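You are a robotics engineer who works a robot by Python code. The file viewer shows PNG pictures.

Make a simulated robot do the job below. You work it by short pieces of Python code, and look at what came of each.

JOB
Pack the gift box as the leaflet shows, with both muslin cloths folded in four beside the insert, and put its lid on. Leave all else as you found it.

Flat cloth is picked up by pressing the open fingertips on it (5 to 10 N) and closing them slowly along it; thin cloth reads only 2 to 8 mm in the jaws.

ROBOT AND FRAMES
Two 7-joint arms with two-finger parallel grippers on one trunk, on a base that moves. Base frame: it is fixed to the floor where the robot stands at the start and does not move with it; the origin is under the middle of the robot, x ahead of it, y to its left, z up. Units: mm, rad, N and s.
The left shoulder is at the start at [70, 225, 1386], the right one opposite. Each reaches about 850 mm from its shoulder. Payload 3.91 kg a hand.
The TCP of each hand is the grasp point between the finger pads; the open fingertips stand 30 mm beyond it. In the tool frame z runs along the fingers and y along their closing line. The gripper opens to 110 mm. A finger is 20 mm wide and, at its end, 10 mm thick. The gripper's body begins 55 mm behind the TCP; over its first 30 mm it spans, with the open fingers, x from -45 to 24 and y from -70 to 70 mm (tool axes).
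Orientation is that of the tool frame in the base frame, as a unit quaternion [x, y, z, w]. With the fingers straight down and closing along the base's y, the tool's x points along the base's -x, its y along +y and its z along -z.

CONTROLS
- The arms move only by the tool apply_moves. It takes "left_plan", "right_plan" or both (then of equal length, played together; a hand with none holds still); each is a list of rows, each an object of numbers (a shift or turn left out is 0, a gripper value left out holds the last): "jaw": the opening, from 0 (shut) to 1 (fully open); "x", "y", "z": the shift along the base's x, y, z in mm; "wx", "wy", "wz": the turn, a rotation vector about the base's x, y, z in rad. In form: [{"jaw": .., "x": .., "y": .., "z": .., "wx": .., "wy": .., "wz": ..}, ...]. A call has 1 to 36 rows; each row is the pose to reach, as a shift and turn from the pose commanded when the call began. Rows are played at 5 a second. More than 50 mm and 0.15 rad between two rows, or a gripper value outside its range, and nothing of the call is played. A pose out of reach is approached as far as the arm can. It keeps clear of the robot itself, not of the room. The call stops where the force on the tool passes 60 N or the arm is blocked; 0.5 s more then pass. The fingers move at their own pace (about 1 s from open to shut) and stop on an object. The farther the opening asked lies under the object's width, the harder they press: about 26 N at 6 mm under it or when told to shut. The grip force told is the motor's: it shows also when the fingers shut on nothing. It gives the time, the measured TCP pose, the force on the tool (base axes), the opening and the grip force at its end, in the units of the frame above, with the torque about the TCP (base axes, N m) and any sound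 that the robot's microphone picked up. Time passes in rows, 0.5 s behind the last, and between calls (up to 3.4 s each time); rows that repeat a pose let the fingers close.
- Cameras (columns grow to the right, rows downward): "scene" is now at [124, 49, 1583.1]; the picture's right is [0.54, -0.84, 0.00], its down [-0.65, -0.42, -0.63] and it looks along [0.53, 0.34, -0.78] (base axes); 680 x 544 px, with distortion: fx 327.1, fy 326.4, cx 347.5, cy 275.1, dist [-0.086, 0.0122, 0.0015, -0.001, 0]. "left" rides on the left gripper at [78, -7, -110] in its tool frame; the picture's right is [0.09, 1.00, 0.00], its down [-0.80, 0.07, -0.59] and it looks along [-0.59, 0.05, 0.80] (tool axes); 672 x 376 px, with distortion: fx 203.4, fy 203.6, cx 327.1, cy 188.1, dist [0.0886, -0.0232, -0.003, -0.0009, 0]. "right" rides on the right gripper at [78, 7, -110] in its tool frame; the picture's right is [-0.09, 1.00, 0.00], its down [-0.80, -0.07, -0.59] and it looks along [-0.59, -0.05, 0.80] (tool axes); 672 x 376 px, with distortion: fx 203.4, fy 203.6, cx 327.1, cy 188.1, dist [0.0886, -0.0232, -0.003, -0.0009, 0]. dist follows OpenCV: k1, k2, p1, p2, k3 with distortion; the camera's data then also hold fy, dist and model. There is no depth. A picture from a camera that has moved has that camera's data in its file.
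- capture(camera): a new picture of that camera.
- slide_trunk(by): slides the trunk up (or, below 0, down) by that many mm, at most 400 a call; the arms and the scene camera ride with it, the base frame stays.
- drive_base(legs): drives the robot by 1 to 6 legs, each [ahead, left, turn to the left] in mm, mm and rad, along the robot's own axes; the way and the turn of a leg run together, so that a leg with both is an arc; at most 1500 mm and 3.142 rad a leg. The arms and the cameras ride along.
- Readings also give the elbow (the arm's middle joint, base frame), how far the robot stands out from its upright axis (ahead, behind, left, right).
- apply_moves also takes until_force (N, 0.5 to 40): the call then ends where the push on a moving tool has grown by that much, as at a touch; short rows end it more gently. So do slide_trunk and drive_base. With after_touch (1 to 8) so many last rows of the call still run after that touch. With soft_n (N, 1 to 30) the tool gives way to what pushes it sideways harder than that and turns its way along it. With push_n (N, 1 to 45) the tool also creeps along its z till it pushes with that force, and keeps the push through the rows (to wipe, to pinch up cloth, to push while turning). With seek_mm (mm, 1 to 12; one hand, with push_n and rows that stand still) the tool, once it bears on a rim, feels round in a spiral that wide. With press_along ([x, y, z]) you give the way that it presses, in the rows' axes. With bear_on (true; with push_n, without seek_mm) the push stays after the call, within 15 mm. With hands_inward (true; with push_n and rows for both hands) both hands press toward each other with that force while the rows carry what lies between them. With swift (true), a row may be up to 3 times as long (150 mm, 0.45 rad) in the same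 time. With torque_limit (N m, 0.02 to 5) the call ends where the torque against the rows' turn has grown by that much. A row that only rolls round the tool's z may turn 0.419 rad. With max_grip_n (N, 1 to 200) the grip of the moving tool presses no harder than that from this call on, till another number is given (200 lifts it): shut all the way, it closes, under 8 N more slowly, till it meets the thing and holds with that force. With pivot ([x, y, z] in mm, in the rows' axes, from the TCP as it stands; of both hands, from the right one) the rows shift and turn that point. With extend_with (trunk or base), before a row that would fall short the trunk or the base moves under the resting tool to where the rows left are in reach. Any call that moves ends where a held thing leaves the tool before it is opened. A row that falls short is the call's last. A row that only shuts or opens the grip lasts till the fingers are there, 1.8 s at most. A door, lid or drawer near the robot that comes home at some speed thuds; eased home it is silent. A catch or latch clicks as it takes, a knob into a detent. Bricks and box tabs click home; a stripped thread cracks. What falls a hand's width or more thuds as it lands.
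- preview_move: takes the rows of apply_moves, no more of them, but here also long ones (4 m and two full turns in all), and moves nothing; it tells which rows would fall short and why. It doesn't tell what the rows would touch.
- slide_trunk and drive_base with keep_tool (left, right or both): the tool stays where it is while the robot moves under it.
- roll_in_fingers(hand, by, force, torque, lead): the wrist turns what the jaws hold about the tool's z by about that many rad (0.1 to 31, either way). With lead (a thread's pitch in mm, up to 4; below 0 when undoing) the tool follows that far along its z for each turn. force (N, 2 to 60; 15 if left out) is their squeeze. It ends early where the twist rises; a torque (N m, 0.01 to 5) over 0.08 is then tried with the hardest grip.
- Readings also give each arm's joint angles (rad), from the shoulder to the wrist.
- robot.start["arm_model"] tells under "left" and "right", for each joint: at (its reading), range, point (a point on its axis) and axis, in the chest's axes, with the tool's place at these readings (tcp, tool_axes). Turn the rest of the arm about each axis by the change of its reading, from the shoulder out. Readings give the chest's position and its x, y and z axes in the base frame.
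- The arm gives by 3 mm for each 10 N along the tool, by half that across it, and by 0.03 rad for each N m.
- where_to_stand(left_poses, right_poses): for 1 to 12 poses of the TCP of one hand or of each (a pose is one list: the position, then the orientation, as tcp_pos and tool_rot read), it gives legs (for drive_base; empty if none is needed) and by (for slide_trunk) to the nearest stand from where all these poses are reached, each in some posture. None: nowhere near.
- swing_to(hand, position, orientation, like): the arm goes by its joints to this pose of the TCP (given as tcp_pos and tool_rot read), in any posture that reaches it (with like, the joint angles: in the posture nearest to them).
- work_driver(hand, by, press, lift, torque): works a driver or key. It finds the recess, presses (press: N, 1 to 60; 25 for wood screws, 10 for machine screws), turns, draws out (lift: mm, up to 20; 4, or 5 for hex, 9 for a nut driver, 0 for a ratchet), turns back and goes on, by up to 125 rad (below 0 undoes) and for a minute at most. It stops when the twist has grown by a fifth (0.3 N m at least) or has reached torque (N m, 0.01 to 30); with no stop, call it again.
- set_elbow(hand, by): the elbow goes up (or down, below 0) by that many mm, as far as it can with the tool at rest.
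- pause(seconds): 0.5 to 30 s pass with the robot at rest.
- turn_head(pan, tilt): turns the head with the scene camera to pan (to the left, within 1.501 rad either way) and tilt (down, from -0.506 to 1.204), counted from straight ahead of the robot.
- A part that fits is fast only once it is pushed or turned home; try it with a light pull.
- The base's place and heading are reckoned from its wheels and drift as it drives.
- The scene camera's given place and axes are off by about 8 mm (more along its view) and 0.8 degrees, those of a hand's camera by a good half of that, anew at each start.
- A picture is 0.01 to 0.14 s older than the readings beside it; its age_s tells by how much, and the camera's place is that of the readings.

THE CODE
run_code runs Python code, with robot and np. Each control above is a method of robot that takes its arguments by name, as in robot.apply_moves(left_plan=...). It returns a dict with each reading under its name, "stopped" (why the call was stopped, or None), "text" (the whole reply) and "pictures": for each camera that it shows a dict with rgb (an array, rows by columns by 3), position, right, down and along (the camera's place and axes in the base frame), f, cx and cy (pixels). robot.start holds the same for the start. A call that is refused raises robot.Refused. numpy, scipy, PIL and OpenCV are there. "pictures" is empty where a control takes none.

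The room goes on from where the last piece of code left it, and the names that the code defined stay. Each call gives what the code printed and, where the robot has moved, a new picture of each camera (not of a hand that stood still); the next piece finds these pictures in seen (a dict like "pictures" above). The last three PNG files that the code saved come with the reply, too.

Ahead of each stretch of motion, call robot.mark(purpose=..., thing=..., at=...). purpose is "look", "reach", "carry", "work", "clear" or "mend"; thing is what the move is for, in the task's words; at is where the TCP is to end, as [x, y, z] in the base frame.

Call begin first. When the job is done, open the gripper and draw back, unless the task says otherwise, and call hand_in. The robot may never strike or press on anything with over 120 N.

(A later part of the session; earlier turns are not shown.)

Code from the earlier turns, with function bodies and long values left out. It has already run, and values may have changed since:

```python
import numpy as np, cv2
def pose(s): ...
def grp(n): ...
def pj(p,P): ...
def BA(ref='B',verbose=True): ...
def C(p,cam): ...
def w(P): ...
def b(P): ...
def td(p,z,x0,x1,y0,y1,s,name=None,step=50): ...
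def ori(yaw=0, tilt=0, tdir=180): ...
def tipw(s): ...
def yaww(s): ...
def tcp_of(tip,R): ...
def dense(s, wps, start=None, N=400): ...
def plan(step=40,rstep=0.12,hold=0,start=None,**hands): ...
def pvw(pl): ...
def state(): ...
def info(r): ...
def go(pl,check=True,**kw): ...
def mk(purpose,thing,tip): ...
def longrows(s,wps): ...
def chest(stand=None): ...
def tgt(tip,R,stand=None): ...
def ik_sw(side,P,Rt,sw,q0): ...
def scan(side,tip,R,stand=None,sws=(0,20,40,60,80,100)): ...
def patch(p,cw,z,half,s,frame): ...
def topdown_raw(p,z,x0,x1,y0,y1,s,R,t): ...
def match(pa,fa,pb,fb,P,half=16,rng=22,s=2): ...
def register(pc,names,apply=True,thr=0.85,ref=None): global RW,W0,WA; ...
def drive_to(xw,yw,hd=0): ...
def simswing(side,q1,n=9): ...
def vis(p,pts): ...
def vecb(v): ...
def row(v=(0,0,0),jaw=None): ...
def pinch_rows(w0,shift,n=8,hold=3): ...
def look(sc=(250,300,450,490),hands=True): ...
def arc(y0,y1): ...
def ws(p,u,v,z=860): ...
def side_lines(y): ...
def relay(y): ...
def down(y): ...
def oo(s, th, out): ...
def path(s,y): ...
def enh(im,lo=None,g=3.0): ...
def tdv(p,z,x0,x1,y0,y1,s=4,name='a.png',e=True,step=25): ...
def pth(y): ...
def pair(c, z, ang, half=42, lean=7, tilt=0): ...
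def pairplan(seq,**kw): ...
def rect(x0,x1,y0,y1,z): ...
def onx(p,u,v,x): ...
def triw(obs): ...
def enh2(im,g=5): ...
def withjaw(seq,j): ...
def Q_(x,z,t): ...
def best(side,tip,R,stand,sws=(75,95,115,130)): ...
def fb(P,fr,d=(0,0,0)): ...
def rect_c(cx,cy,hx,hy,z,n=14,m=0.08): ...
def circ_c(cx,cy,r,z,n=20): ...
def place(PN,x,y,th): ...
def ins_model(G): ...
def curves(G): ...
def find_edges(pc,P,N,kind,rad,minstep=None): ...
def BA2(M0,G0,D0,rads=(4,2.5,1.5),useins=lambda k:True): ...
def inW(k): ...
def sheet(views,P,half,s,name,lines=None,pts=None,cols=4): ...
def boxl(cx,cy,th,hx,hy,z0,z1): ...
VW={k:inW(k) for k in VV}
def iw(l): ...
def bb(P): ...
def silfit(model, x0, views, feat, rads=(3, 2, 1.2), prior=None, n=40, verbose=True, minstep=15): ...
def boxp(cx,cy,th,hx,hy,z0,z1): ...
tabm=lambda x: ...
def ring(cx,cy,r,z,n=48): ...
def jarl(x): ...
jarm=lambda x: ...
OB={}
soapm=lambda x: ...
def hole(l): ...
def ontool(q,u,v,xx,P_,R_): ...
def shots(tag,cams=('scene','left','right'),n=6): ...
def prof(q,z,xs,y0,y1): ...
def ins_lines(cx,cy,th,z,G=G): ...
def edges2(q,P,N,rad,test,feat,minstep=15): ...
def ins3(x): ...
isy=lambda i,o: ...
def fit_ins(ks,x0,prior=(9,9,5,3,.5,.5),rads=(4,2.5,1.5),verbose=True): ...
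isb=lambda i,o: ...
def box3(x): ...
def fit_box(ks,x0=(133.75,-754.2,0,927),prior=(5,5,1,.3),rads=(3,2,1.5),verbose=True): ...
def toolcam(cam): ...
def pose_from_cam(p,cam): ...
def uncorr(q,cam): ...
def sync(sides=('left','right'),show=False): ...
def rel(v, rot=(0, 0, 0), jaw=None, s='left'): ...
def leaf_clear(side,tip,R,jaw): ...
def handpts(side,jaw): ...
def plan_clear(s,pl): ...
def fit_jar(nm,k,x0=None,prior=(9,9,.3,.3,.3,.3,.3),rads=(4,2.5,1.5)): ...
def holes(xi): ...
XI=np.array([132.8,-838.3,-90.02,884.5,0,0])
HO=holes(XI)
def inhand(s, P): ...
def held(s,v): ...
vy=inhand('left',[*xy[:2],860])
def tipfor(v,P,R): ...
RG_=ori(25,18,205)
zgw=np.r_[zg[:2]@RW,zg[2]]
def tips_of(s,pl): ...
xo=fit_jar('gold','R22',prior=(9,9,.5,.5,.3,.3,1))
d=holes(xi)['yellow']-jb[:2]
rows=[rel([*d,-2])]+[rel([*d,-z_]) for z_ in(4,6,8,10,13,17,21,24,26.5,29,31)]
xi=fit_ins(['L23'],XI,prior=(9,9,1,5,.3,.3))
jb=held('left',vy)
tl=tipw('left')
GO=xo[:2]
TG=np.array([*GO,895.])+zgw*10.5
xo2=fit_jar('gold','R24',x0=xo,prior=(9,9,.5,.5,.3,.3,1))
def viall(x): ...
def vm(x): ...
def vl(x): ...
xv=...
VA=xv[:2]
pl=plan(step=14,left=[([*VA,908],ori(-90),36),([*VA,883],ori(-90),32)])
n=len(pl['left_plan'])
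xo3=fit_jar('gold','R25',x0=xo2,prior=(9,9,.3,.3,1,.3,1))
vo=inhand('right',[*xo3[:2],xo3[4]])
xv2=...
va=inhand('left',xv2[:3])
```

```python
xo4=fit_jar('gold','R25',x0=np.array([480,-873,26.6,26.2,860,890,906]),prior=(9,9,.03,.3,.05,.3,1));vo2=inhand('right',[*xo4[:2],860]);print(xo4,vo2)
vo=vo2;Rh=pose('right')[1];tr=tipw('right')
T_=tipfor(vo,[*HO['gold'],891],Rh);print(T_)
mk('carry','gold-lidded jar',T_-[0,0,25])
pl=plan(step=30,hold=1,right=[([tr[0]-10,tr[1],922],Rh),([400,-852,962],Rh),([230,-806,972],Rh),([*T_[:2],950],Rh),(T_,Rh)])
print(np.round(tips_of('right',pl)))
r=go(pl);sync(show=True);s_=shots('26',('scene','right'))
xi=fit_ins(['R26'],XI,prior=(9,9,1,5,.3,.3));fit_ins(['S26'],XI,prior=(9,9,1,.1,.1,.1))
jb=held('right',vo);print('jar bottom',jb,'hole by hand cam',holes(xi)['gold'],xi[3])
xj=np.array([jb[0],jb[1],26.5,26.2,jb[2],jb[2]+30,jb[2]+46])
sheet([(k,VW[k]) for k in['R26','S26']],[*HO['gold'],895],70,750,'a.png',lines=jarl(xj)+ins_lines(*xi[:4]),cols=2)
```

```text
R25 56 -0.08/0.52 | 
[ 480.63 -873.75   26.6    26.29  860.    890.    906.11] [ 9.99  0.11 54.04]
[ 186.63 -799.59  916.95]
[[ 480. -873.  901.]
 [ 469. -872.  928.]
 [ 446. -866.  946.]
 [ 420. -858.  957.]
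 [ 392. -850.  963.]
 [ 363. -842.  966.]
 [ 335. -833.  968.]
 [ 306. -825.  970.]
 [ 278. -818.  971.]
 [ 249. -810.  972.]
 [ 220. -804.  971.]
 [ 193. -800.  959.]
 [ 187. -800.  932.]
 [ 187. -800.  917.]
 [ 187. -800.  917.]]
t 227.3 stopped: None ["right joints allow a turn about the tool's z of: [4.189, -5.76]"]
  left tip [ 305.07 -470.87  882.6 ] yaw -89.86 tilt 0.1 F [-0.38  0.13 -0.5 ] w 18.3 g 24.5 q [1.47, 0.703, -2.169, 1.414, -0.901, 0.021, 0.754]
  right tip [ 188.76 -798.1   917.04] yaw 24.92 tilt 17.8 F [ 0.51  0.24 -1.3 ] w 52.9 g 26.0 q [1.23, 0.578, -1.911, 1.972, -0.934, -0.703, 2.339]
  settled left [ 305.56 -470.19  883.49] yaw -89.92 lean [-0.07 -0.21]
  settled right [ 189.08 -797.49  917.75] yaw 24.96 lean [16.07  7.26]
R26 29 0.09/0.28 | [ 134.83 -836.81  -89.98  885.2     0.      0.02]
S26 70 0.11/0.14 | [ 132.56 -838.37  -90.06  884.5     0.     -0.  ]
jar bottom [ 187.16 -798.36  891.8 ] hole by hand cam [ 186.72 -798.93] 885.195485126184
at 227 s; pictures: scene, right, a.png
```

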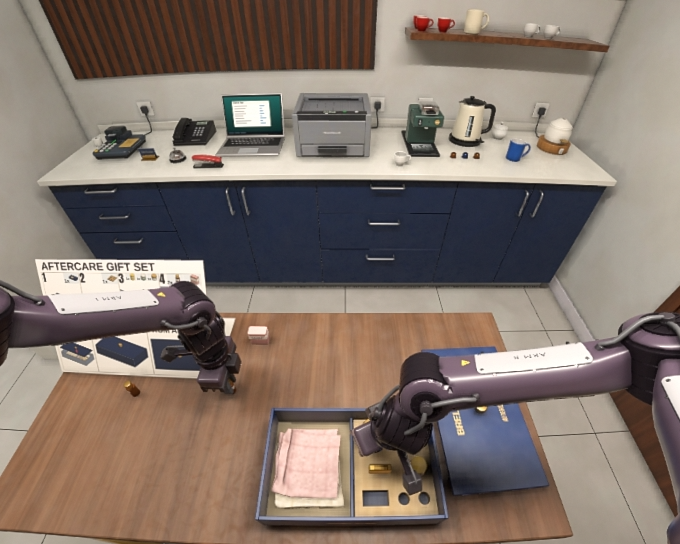

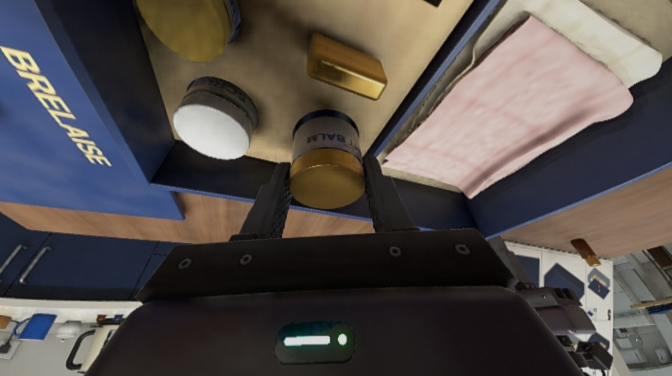

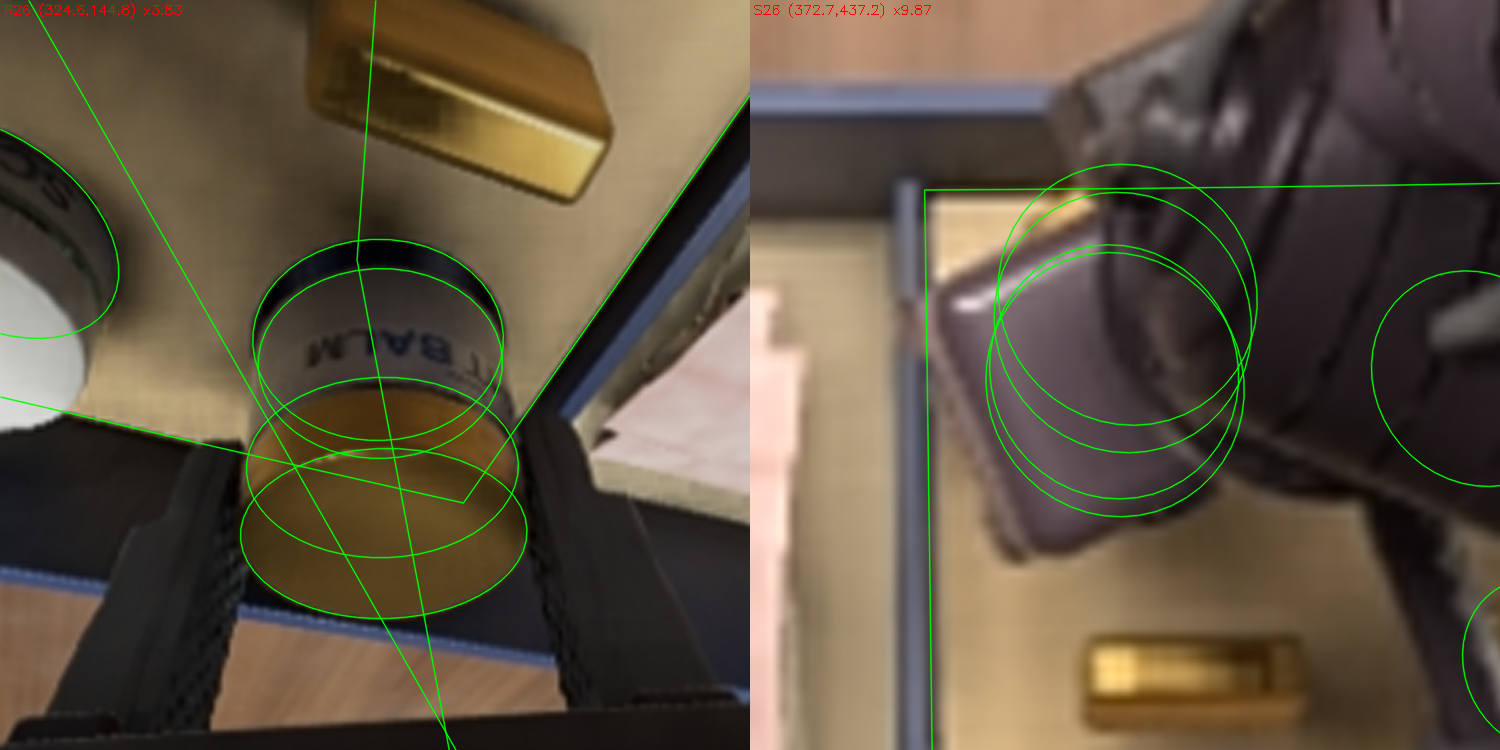

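```python
d=holes(xi)['gold']-jb[:2]
mk('carry','gold-lidded jar',[*T_[:2],891])
rows=[rel([*d,-z_],s='right') for z_ in(2,4,6,8,10,13,17,21,23.5,26,28,30)]
r=go(dict(right_plan=rows),until_force=5)
sync(show=True);s_=shots('27',('right',))
xi=fit_ins(['R27'],XI,prior=(9,9,1,5,.3,.3));jb=held('right',vo);print('jar bottom',jb,'hole by hand cam',holes(xi)['gold'],xi[3])
```

```text
t 230.1 stopped: stopped in row 11 (right hand): the force on the tool changed by as much as was asked; the commanded pose now lies on the row's line, as far along as the tool got ["right joints allow a turn about the tool's z of: [3.84, -5.76]", "stopped in row 11 (right hand): the force on the tool changed by as much as was asked; the commanded pose now lies on the row's line, as far along as the tool got"]
  left tip [ 305.04 -470.65  882.6 ] yaw -89.86 tilt 0.1 F [ 0.25 -0.19  0.8 ] w 18.7 g 24.6 q [1.47, 0.703, -2.169, 1.414, -0.902, 0.021, 0.754]
  right tip [ 187.33 -799.72  891.94] yaw 24.92 tilt 17.8 F [ 1.    1.02 -1.1 ] w 52.9 g 25.9 q [1.196, 0.567, -1.957, 1.918, -0.836, -0.716, 2.265]
  settled left [ 305.52 -469.98  883.5 ] yaw -89.92 lean [-0.07 -0.21]
  settled right [ 186.4  -797.33  891.09] yaw 25.02 lean [16.08  7.3 ]
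R27 24 0.02/0.20 | [ 133.31 -835.75  -90.    883.68   -0.01    0.04]
jar bottom [ 184.49 -798.19  865.14] hole by hand cam [ 185.22 -797.89] 883.6825173092473
at 230 s; pictures: scene, right
```

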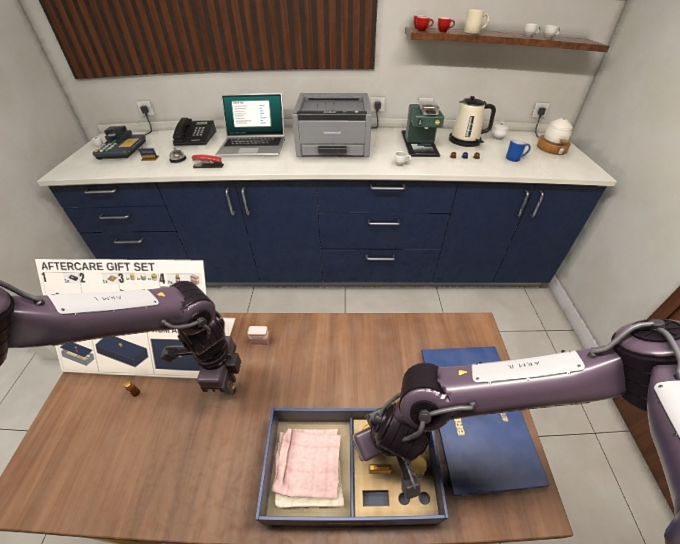

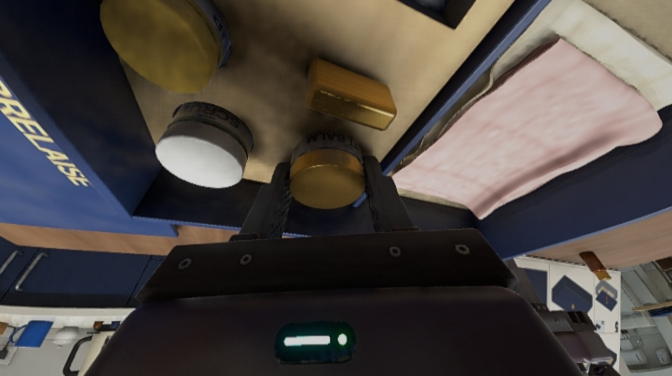

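```python
def lidm(x): return boxp(x[0],x[1],x[2],x[3],x[4],x[5]-3,x[5])
vs=[(k,VW[k]) for k in['S11','S12','S17','S2','S7','S6','R11','R19','R20']]
sheet(vs[:6],[254,-1048,868],200,500,'a.png',lines=boxl(254,-1048,2.3,167.5,101,865,868.6),cols=3)
sheet([(k,VW[k]) for k in['S11','S2','S7','R20','R21','L22','R10','S0']],[254,-1048,880],40,380,'b.png',cols=4)
st=(-192,-745,0,1388)
for yw in(120,135,150):
    print(yw,best('right',[254,-1048,875],ori(yw),st,sws=(95,115,130)),best('right',[133.75,-754.2,940],ori(yw-92),st,sws=(95,115,130)))
```

```text
120 0.46 sw115 [ 1.26  0.92 -1.89  1.53 -1.01 -0.16  0.07] 0.24 sw115 [ 1.54  0.16 -2.09  1.87 -1.08 -0.17  2.76]
135 0.46 sw115 [ 1.26  0.92 -1.89  1.53 -1.01 -0.16 -0.19] 0.39 sw115 [ 1.54  0.16 -2.09  1.87 -1.08 -0.17  2.5 ]
150 0.46 sw115 [ 1.26  0.92 -1.89  1.53 -1.01 -0.16 -0.45] 0.39 sw115 [ 1.54  0.16 -2.09  1.87 -1.08 -0.17  2.23]
at 230 s; pictures: a.png, b.png
```

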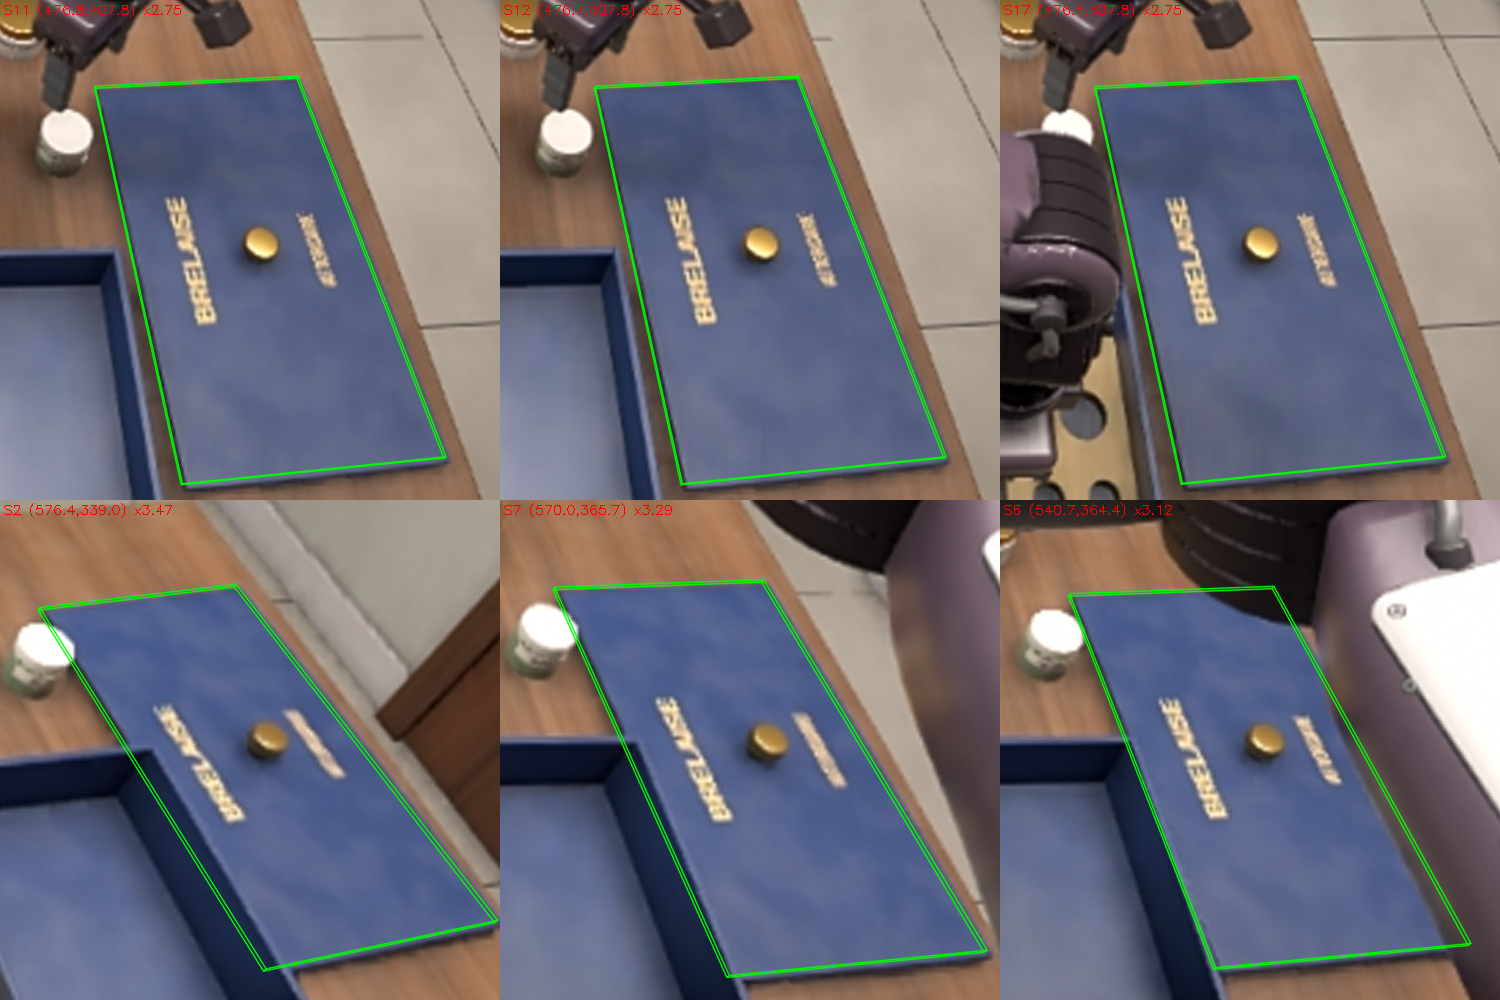

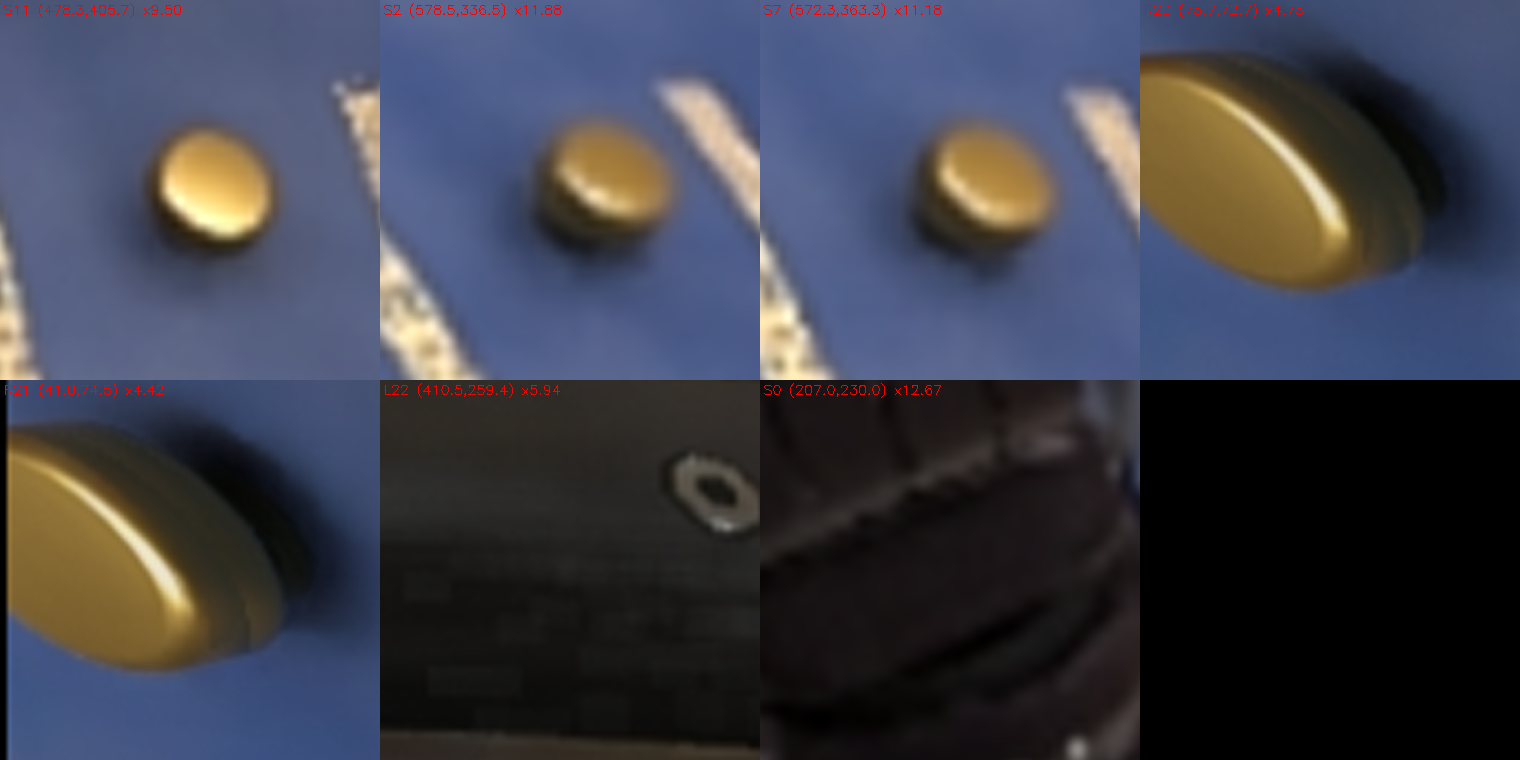

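```python
mk('clear','gold-lidded jar',tipw('right'))
r=go(dict(right_plan=[row(jaw=59.5)]));sync()
tr=tipw('right');tl=tipw('left');Rh=pose('right')[1]
T_=tipfor(va,[*HO['v1'],891],ori(-90));print(T_)
KN=np.array([253.,-1048.5])
mk('carry','vial',T_-[0,0,25])
pl=plan(step=30,rstep=.14,hold=1,right=[(tr+[-6,-3,58],Rh,60),([200,-900,985],ori(60,8,205),58),([245,-1020,975],ori(120),55),([*KN,950],ori(146),52),([*KN,935],ori(150),52)],
  left=[([tl[0]-4,tl[1]-4,930],ori(-90)),([245,-560,968],ori(-90)),([92,-855,972],ori(-90)),([*T_[:2],948],ori(-90)),(T_,ori(-90))])
a_,b_=tips_of('left',pl),tips_of('right',pl);print(np.round(np.c_[a_,b_,np.linalg.norm(a_-b_,axis=1)]));print(pvw(pl))
```

```text
t 230.8 stopped: None ["right joints allow a turn about the tool's z of: [3.84, -5.76]"]
  left tip [ 304.88 -470.8   882.9 ] yaw -89.86 tilt 0.1 F [-0.47  0.17  0.2 ] w 18.7 g 24.9 q [1.47, 0.703, -2.169, 1.414, -0.902, 0.021, 0.754]
  right tip [ 186.07 -799.69  892.64] yaw 24.92 tilt 17.8 F [ 0.28 -0.42 -0.1 ] w 60.0 g 0.0 q [1.196, 0.569, -1.957, 1.922, -0.838, -0.717, 2.269]
[  72.84 -893.57  914.49]
[[  305.  -470.   895.   183.  -799.   906.   351.]
 [  303.  -472.   917.   180.  -800.   935.   351.]
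 [  299.  -477.   936.   179.  -806.   956.   351.]
 [  290.  -489.   948.   181.  -823.   968.   351.]
 [  278.  -508.   958.   186.  -846.   977.   351.]
 [  263.  -530.   964.   192.  -872.   982.   350.]
 [  249.  -554.   968.   199.  -895.   985.   345.]
 [  234.  -578.   969.   204.  -912.   985.   335.]
 [  221.  -604.   969.   208.  -925.   985.   322.]
 [  207.  -629.   970.   212.  -936.   984.   307.]
 [  194.  -654.   970.   216.  -946.   984.   292.]
 [  180.  -680.   971.   220.  -955.   983.   278.]
 [  167.  -705.   971.   223.  -964.   983.   265.]
 [  154.  -731.   971.   227.  -973.   982.   252.]
 [  141.  -757.   971.   230.  -981.   981.   242.]
 [  128.  -782.   972.   234.  -990.   980.   233.]
 [  116.  -808.   972.   238.  -999.   979.   227.]
 [  103.  -834.   972.   241. -1009.   977.   224.]
 [   92.  -856.   972.   245. -1021.   975.   225.]
 [   84.  -872.   970.   248. -1032.   971.   230.]
 [   77.  -885.   963.   251. -1042.   963.   234.]
 [   73.  -893.   952.   253. -1048.   954.   237.]
 [   73.  -894.   929.   253. -1048.   941.   238.]
 [   73.  -894.   914.   253. -1048.   935.   238.]
 [   73.  -894.   914.   253. -1048.   935.   238.]]
every row is in reach
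at 231 s; pictures: scene, right
```

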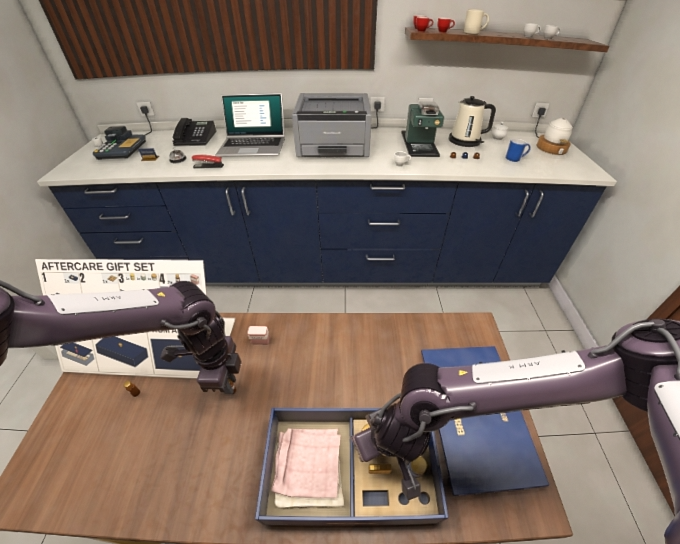

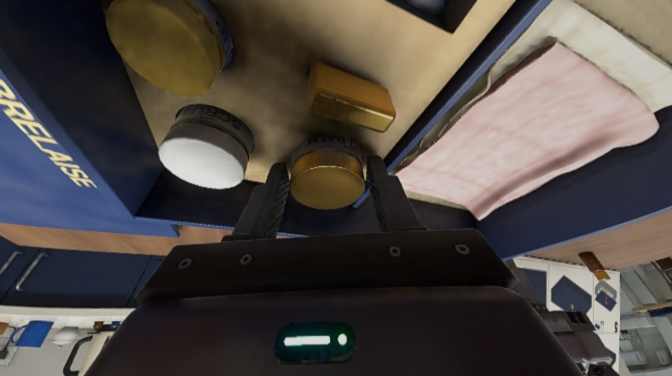

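```python
r=go(pl);sync(show=True);s_=shots('28')
xi=fit_ins(['L28'],XI,prior=(9,9,1,5,.3,.3));fit_ins(['S28'],XI,prior=(9,9,1,.1,.1,.1))
jb=held('left',va);print('vial bottom',jb,'hole by hand cam',holes(xi)['v1'],xi[3])
sheet([(k,VW[k]) for k in['L28','S28']],[*HO['v1'],895],55,750,'a.png',lines=vl(np.r_[jb,9.6,7.5,47,31])+ins_lines(*xi[:4]),cols=2)
```

```text
t 236.9 stopped: None ["left joints allow a turn about the tool's z of: [0.175, -1.396]", "right joints allow a turn about the tool's z of: [3.491, -2.793]"]
  left tip [  72.25 -892.56  915.7 ] yaw -89.86 tilt 0.1 F [-0.1  -0.28 -1.2 ] w 18.7 g 24.9 q [1.314, -0.34, -1.995, 1.443, -1.204, -0.199, 1.81]
  right tip [  254.67 -1048.53   934.9 ] yaw 150.00 tilt 0.3 F [ 0.34 -0.54  0.5 ] w 52.7 g 0.1 q [1.6, 0.935, -2.166, 1.691, -1.004, -0.051, -0.319]
  settled left [  71.81 -894.04  915.81] yaw -89.94 lean [-0.3  -0.09]
  settled right [  255.41 -1047.64   935.65] yaw 150.08 lean [-0.38  0.03]
L28 70 0.29/0.45 | [ 132.24 -838.75  -89.98  883.84    0.05   -0.39]
S28 78 0.12/0.15 | [ 132.38 -838.09  -89.86  884.5     0.      0.  ]
vial bottom [  71.88 -893.68  892.32] hole by hand cam [  72.52 -893.68] 883.8367045552708
at 237 s; pictures: scene, right, left, a.png
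```

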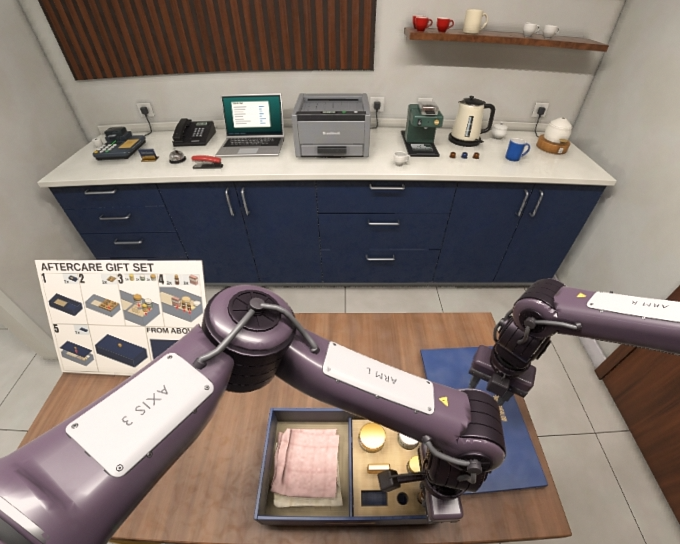

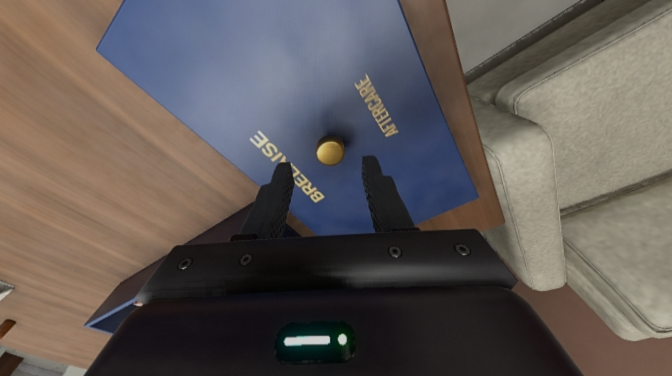

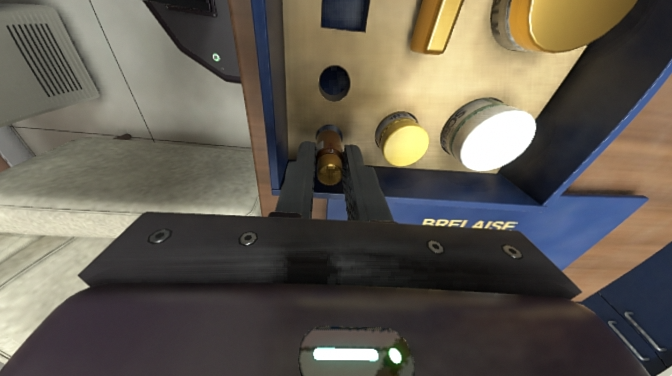

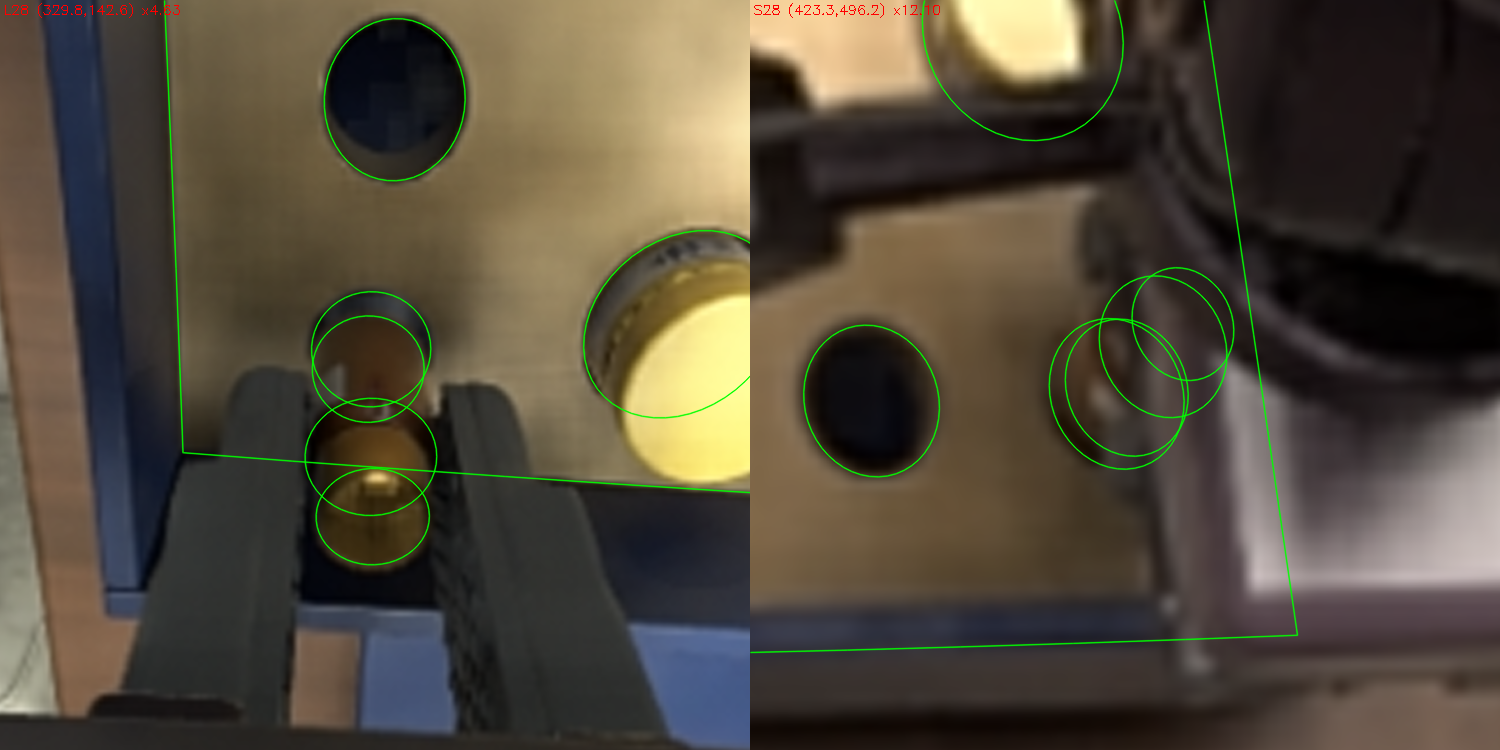

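```python
d=holes(xi)['v1']-jb[:2]
mk('carry','vial',[*HO['v1'],889])
rows=[rel([*d,-z_]) for z_ in(2.5,5,7,9,11,14,18,22,25,27.5,29.5,31.5)]
r=go(dict(left_plan=rows),until_force=4)
sync(show=True);s_=shots('29',('left',))
xi=fit_ins(['L29'],XI,prior=(9,9,1,5,.3,.3));jb=held('left',va);print('vial bottom',jb,'hole by hand cam',holes(xi)['v1'],xi[3])
```

```text
t 238.4 stopped: stopped in row 5 (left hand): the force on the tool changed by as much as was asked; the commanded pose now lies on the row's line, as far along as the tool got ["left joints allow a turn about the tool's z of: [0.0, -1.396]", "stopped in row 5 (left hand): the force on the tool changed by as much as was asked; the commanded pose now lies on the row's line, as far along as the tool got"]
  left tip [  73.4  -893.36  906.5 ] yaw -89.86 tilt 0.2 F [ 0.41 -0.04 -0.5 ] w 18.7 g 24.7 q [1.299, -0.344, -2.011, 1.417, -1.189, -0.201, 1.791]
  right tip [  254.73 -1048.66   934.7 ] yaw 150.00 tilt 0.3 F [ 0.11  0.92 -1.4 ] w 52.7 g 0.1 q [1.6, 0.935, -2.166, 1.691, -1.004, -0.049, -0.321]
  settled left [  73.35 -894.49  908.09] yaw -90.02 lean [-0.28 -0.01]
  settled right [  255.46 -1047.65   935.48] yaw 150.09 lean [-0.4   0.04]
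L29 66 0.26/0.39 | [ 131.68 -838.86  -89.99  884.52    0.06   -0.68]
vial bottom [  73.43 -894.1   884.6 ] hole by hand cam [  71.95 -893.77] 884.517920977723
at 238 s; pictures: scene, left
```

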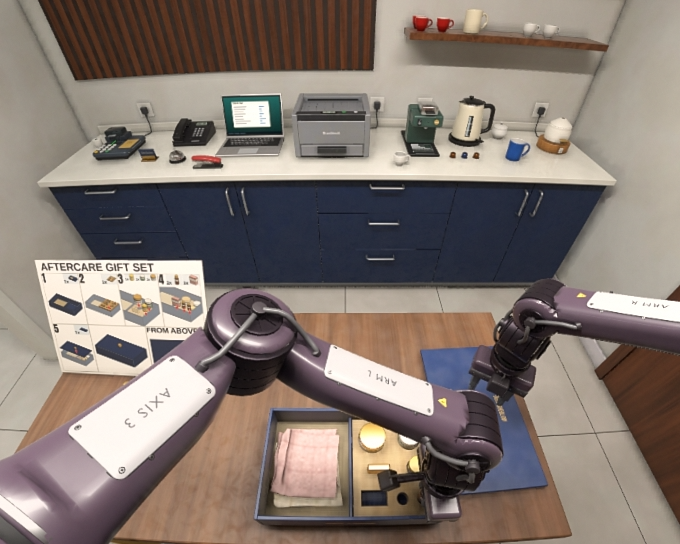

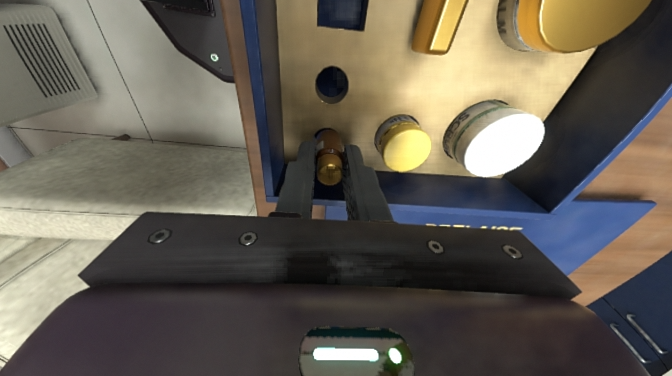

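```python
d=holes(xi)['v1']-jb[:2]
mk('carry','vial',[*HO['v1'],889])
rows=[rel([*d,.5])]+[rel([*d,-z_]) for z_ in(0,1.5,3.5,6,10,14,17,19.5,21.5,23.5)]
r=go(dict(left_plan=rows),until_force=4)
sync(show=True);s_=shots('30',('left',))
xi=fit_ins(['L30'],XI,prior=(9,9,1,5,.3,.3));jb=held('left',va);print('vial bottom',jb,'hole by hand cam',holes(xi)['v1'],xi[3])
```

```text
t 241.0 stopped: stopped in row 10 (left hand): the force on the tool changed by as much as was asked; the commanded pose now lies on the row's line, as far along as the tool got ["left joints allow a turn about the tool's z of: [0.0, -1.396]", "stopped in row 10 (left hand): the force on the tool changed by as much as was asked; the commanded pose now lies on the row's line, as far along as the tool got"]
  left tip [  73.91 -893.43  889.4 ] yaw -89.86 tilt 0.2 F [ 0.61  0.21 -0.3 ] w 18.7 g 24.4 q [1.216, -0.333, -2.005, 1.361, -1.192, -0.262, 1.73]
  right tip [  254.83 -1048.69   934.6 ] yaw 150.00 tilt 0.3 F [-1.42 -1.62  0.5 ] w 52.7 g 0.1 q [1.599, 0.934, -2.168, 1.689, -1.002, -0.051, -0.321]
  settled left [  72.58 -893.61  889.67] yaw -89.85 lean [-0.23  0.02]
  settled right [  255.51 -1047.76   935.39] yaw 150.08 lean [-0.4   0.05]
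L30 55 0.23/0.35 | [ 132.06 -838.12  -89.83  884.35   -0.     -0.72]
vial bottom [  72.67 -893.21  866.18] hole by hand cam [  72.48 -893.2 ] 884.3455417137973
at 241 s; pictures: scene, left
```

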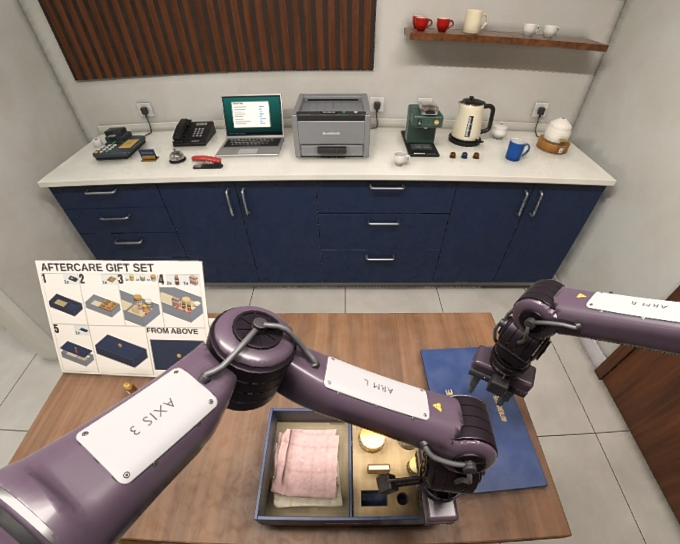

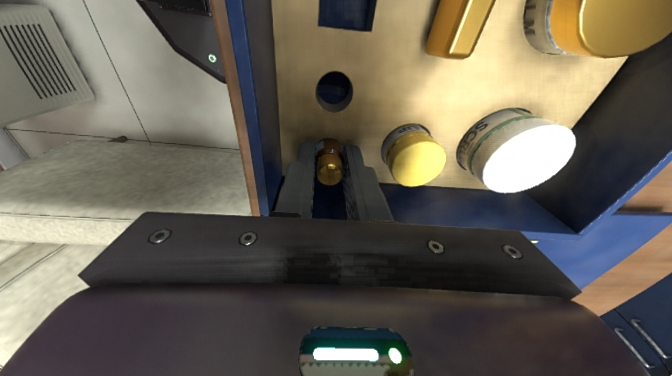

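```python
mk('clear','vial',tipw('left'))
r=go(dict(left_plan=[row(jaw=27)]));sync()
tl=tipw('left');VB=np.array([292.3,-230.])
mk('reach','second vial',[*VB,883])
pl=plan(step=42,left=[([*tl[:2],945],ori(-90),27),([88,-835,975],ori(-90),30),([255,-310,962],ori(-90),37),([*VB,925],ori(-90),37)])
print(len(pl['left_plan']),plan_clear('left',pl))
r=go(pl);sync(show=True);s_=shots('31')
xv=silfit(vm,[*VB,860,10,7.3,47,31],[('L31',VW['L31'])],None,rads=(5,3,2,1.2),prior=[9,9,.2,.2,.2,.5,.5],minstep=10,n=60);print(xv)
sheet([(k,VW[k]) for k in['L31']],[*VB,885],32,500,'a.png',lines=vl(xv),cols=1)
fit_ins(['S31'],XI,prior=(9,9,1,.1,.1,.1));fit_box(['S31'])
```

```text
t 241.7 stopped: None ["left joints allow a turn about the tool's z of: [0.0, -1.396]"]
  left tip [  73.67 -893.4   889.8 ] yaw -89.86 tilt 0.3 F [ 0.27 -0.73  0.2 ] w 26.5 g 0.0 q [1.218, -0.333, -2.004, 1.36, -1.194, -0.262, 1.73]
  right tip [  254.73 -1048.66   934.9 ] yaw 150.00 tilt 0.3 F [0.54 0.34 0.2 ] w 52.7 g 0.0 q [1.599, 0.934, -2.168, 1.689, -1.002, -0.051, -0.321]
20 [469. 481. 458. 426. 393. 361. 331. 300. 265. 232. 199. 169. 145. 128. 116. 104.  91.  74.  50.  39.]
t 246.9 stopped: None ["left joints allow a turn about the tool's z of: [3.316, -2.967]"]
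  left tip [ 292.81 -231.47  922.9 ] yaw -90.18 tilt 0.3 F [ 0.33 -0.86 -0.5 ] w 36.8 g 0.0 q [1.515, 1.07, -2.152, 1.154, -0.965, 0.216, 0.169]
  right tip [  254.15 -1046.29   935.1 ] yaw 150.00 tilt 0.3 F [-0.08  0.67 -0.5 ] w 52.7 g 0.1 q [1.602, 0.941, -2.166, 1.693, -1.004, -0.049, -0.325]
  settled left [ 291.3  -232.06  922.89] yaw -90.20 lean [ 0.13 -0.12]
  settled right [  254.84 -1047.47   934.09] yaw 150.02 lean [-0.46 -0.16]
L31 53 0.04/0.35 | 
[ 292.33 -230.89  860.      9.95    7.26   47.05   30.99]
S31 123 0.11/0.21 | [ 132.47 -838.12  -89.84  884.5     0.     -0.01]
S31 235 0.10/0.29 | box [ 133.35 -754.39    0.04  927.2 ]
at 247 s; pictures: scene, left, a.png
```

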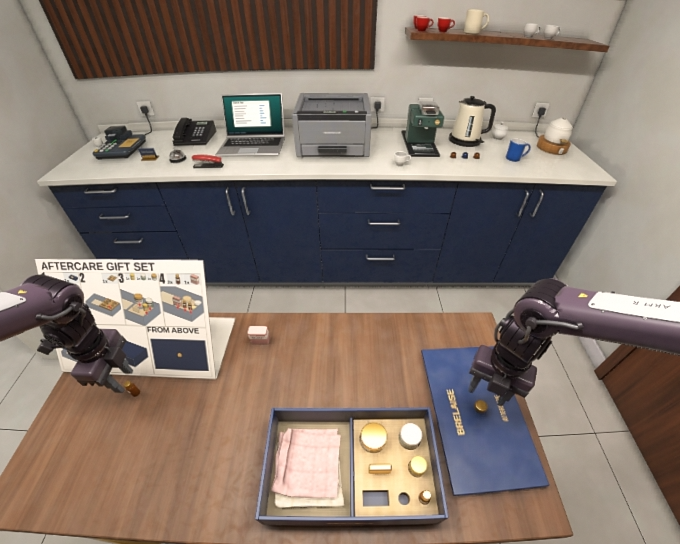

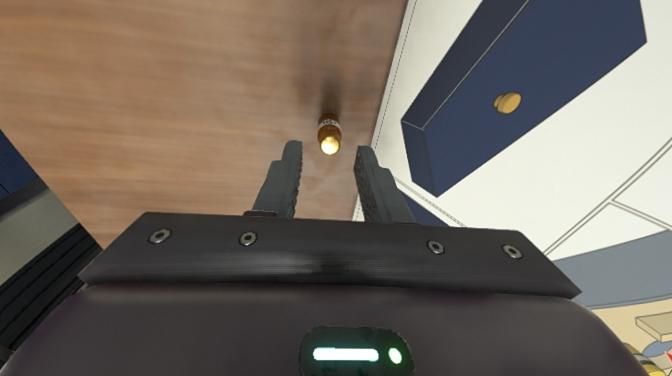

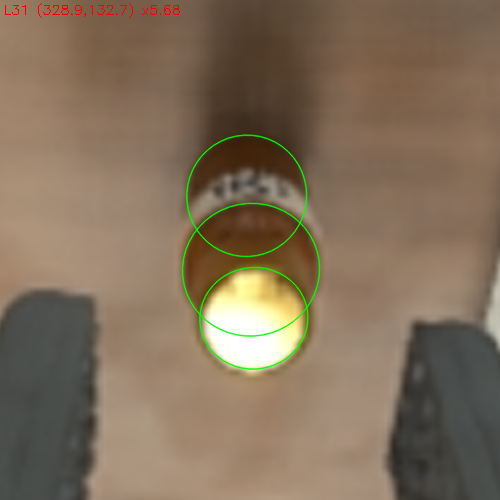

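```python
VB=xv[:2]
mk('reach','second vial',[*VB,883])
pl=plan(step=14,left=[([*VB,908],ori(-90),35),([*VB,883],ori(-90),31)])
print(plan_clear('left',pl))
pl['left_plan']+=[dict(pl['left_plan'][-1]),dict(pl['left_plan'][-1],jaw=10/110)]
r=go(pl);sync(show=True);s_=shots('32',('left',))
xv2=silfit(vm,np.r_[tipw('left')[:2],xv[2:]],[('L32',VW['L32'])],None,rads=(4,2.5,1.5),prior=[9,9,.5,.3,.3,.5,.5],minstep=10,n=60);vb=inhand('left',xv2[:3]);print(xv2,vb)
sheet([(k,VW[k]) for k in['L32']],[*VB,885],32,600,'a.png',lines=vl(xv2),cols=1)
```

```text
[35. 27. 21. 17.]
t 248.6 stopped: None ["left joints allow a turn about the tool's z of: [3.316, -3.142]"]
  left tip [ 292.98 -228.96  883.8 ] yaw -90.09 tilt 0.4 F [0.4  0.81 1.7 ] w 18.6 g 24.2 q [1.395, 0.995, -2.145, 1.044, -0.876, 0.246, 0.178]
  right tip [  254.27 -1046.55   935.2 ] yaw 150.00 tilt 0.3 F [ 0.21 -0.61 -0.1 ] w 52.7 g 0.1 q [1.602, 0.941, -2.166, 1.693, -1.004, -0.049, -0.325]
  settled left [ 292.03 -229.02  884.23] yaw -90.19 lean [0.08 0.29]
  settled right [  254.89 -1047.64   934.09] yaw 150.01 lean [-0.45 -0.15]
L32 52 -0.02/0.60 | 
[ 292.21 -231.41  860.02    9.89    7.17   47.32   30.98] [-2.51  0.15 54.2 ]
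at 249 s; pictures: scene, left, a.png
```

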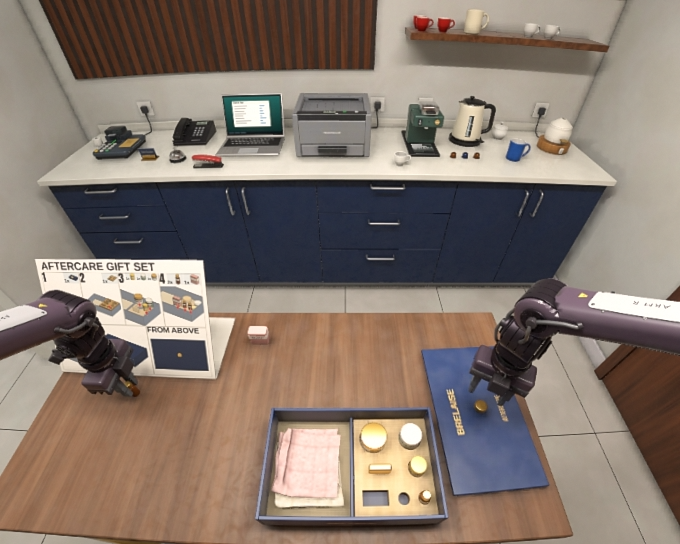

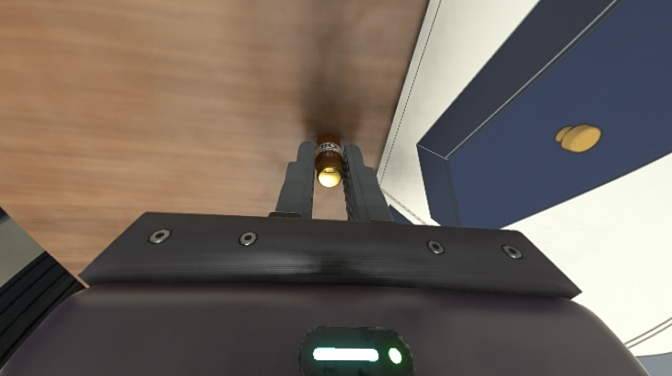

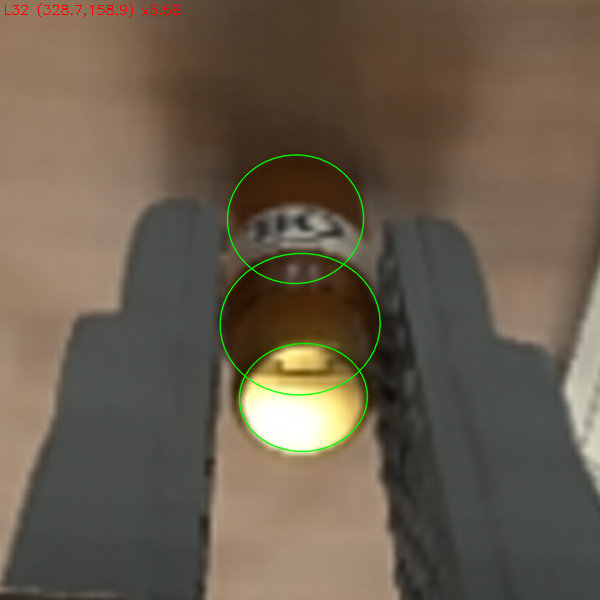

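```python
XI=np.array([132.5,-838.15,-89.85,884.5,0,0]);HO=holes(XI)
tl=tipw('left');T_=tipfor(vb,[*HO['v2'],890],ori(-90));print(T_)
mk('carry','second vial',T_-[0,0,24])
pl=plan(step=38,hold=1,left=[([tl[0]-6,tl[1]-6,930],ori(-90)),([245,-330,968],ori(-90)),([88,-805,972],ori(-90)),([*T_[:2],948],ori(-90)),(T_,ori(-90))])
print(np.round(tips_of('left',pl)[-6:]),plan_clear('left',pl))
r=go(pl);sync(show=True);s_=shots('33',('scene','left'))
xi=fit_ins(['L33'],XI,prior=(9,9,1,5,.3,.3))
jb=held('left',vb);print('vial bottom',jb,'hole by hand cam',holes(xi)['v2'],xi[3])
sheet([(k,VW[k]) for k in['L33','S33']],[*HO['v2'],895],55,750,'a.png',lines=vl(np.r_[jb,9.6,7.5,47,31])+ins_lines(*xi[:4]),cols=2)
```

```text
[  72.64 -851.71  914.2 ]
[[ 101. -767.  972.]
 [  89. -803.  972.]
 [  78. -837.  963.]
 [  73. -852.  933.]
 [  73. -852.  914.]
 [  73. -852.  914.]] [ 29.  53.  74.  91. 104. 115. 126. 137. 155. 178. 206. 236. 267. 299. 330. 357. 386. 416. 443. 446. 439. 439.]
t 253.8 stopped: None ["left joints allow a turn about the tool's z of: [1.571, -1.222]"]
  left tip [  72.48 -848.41  911.9 ] yaw -89.52 tilt 0.2 F [-0.29 -0.22  0.1 ] w 18.6 g 24.4 q [1.33, -0.206, -2.023, 1.602, -1.173, -0.255, 1.831]
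  right tip [  254.28 -1049.35   935.7 ] yaw 150.00 tilt 0.3 F [-0.44 -0.05  0.  ] w 52.7 g 0.1 q [1.595, 0.934, -2.168, 1.688, -0.998, -0.051, -0.323]
  settled left [  73.47 -848.29  909.52] yaw -89.68 lean [ 0.05 -0.22]
  settled right [  253.77 -1048.8    934.68] yaw 150.02 lean [-0.59  0.01]
L33 73 0.18/0.26 | [ 132.74 -837.33  -89.92  882.45    0.1    -0.06]
vial bottom [  73.65 -850.89  885.33] hole by hand cam [  73.   -853.33] 882.454679154467
at 254 s; pictures: scene, left, a.png
```

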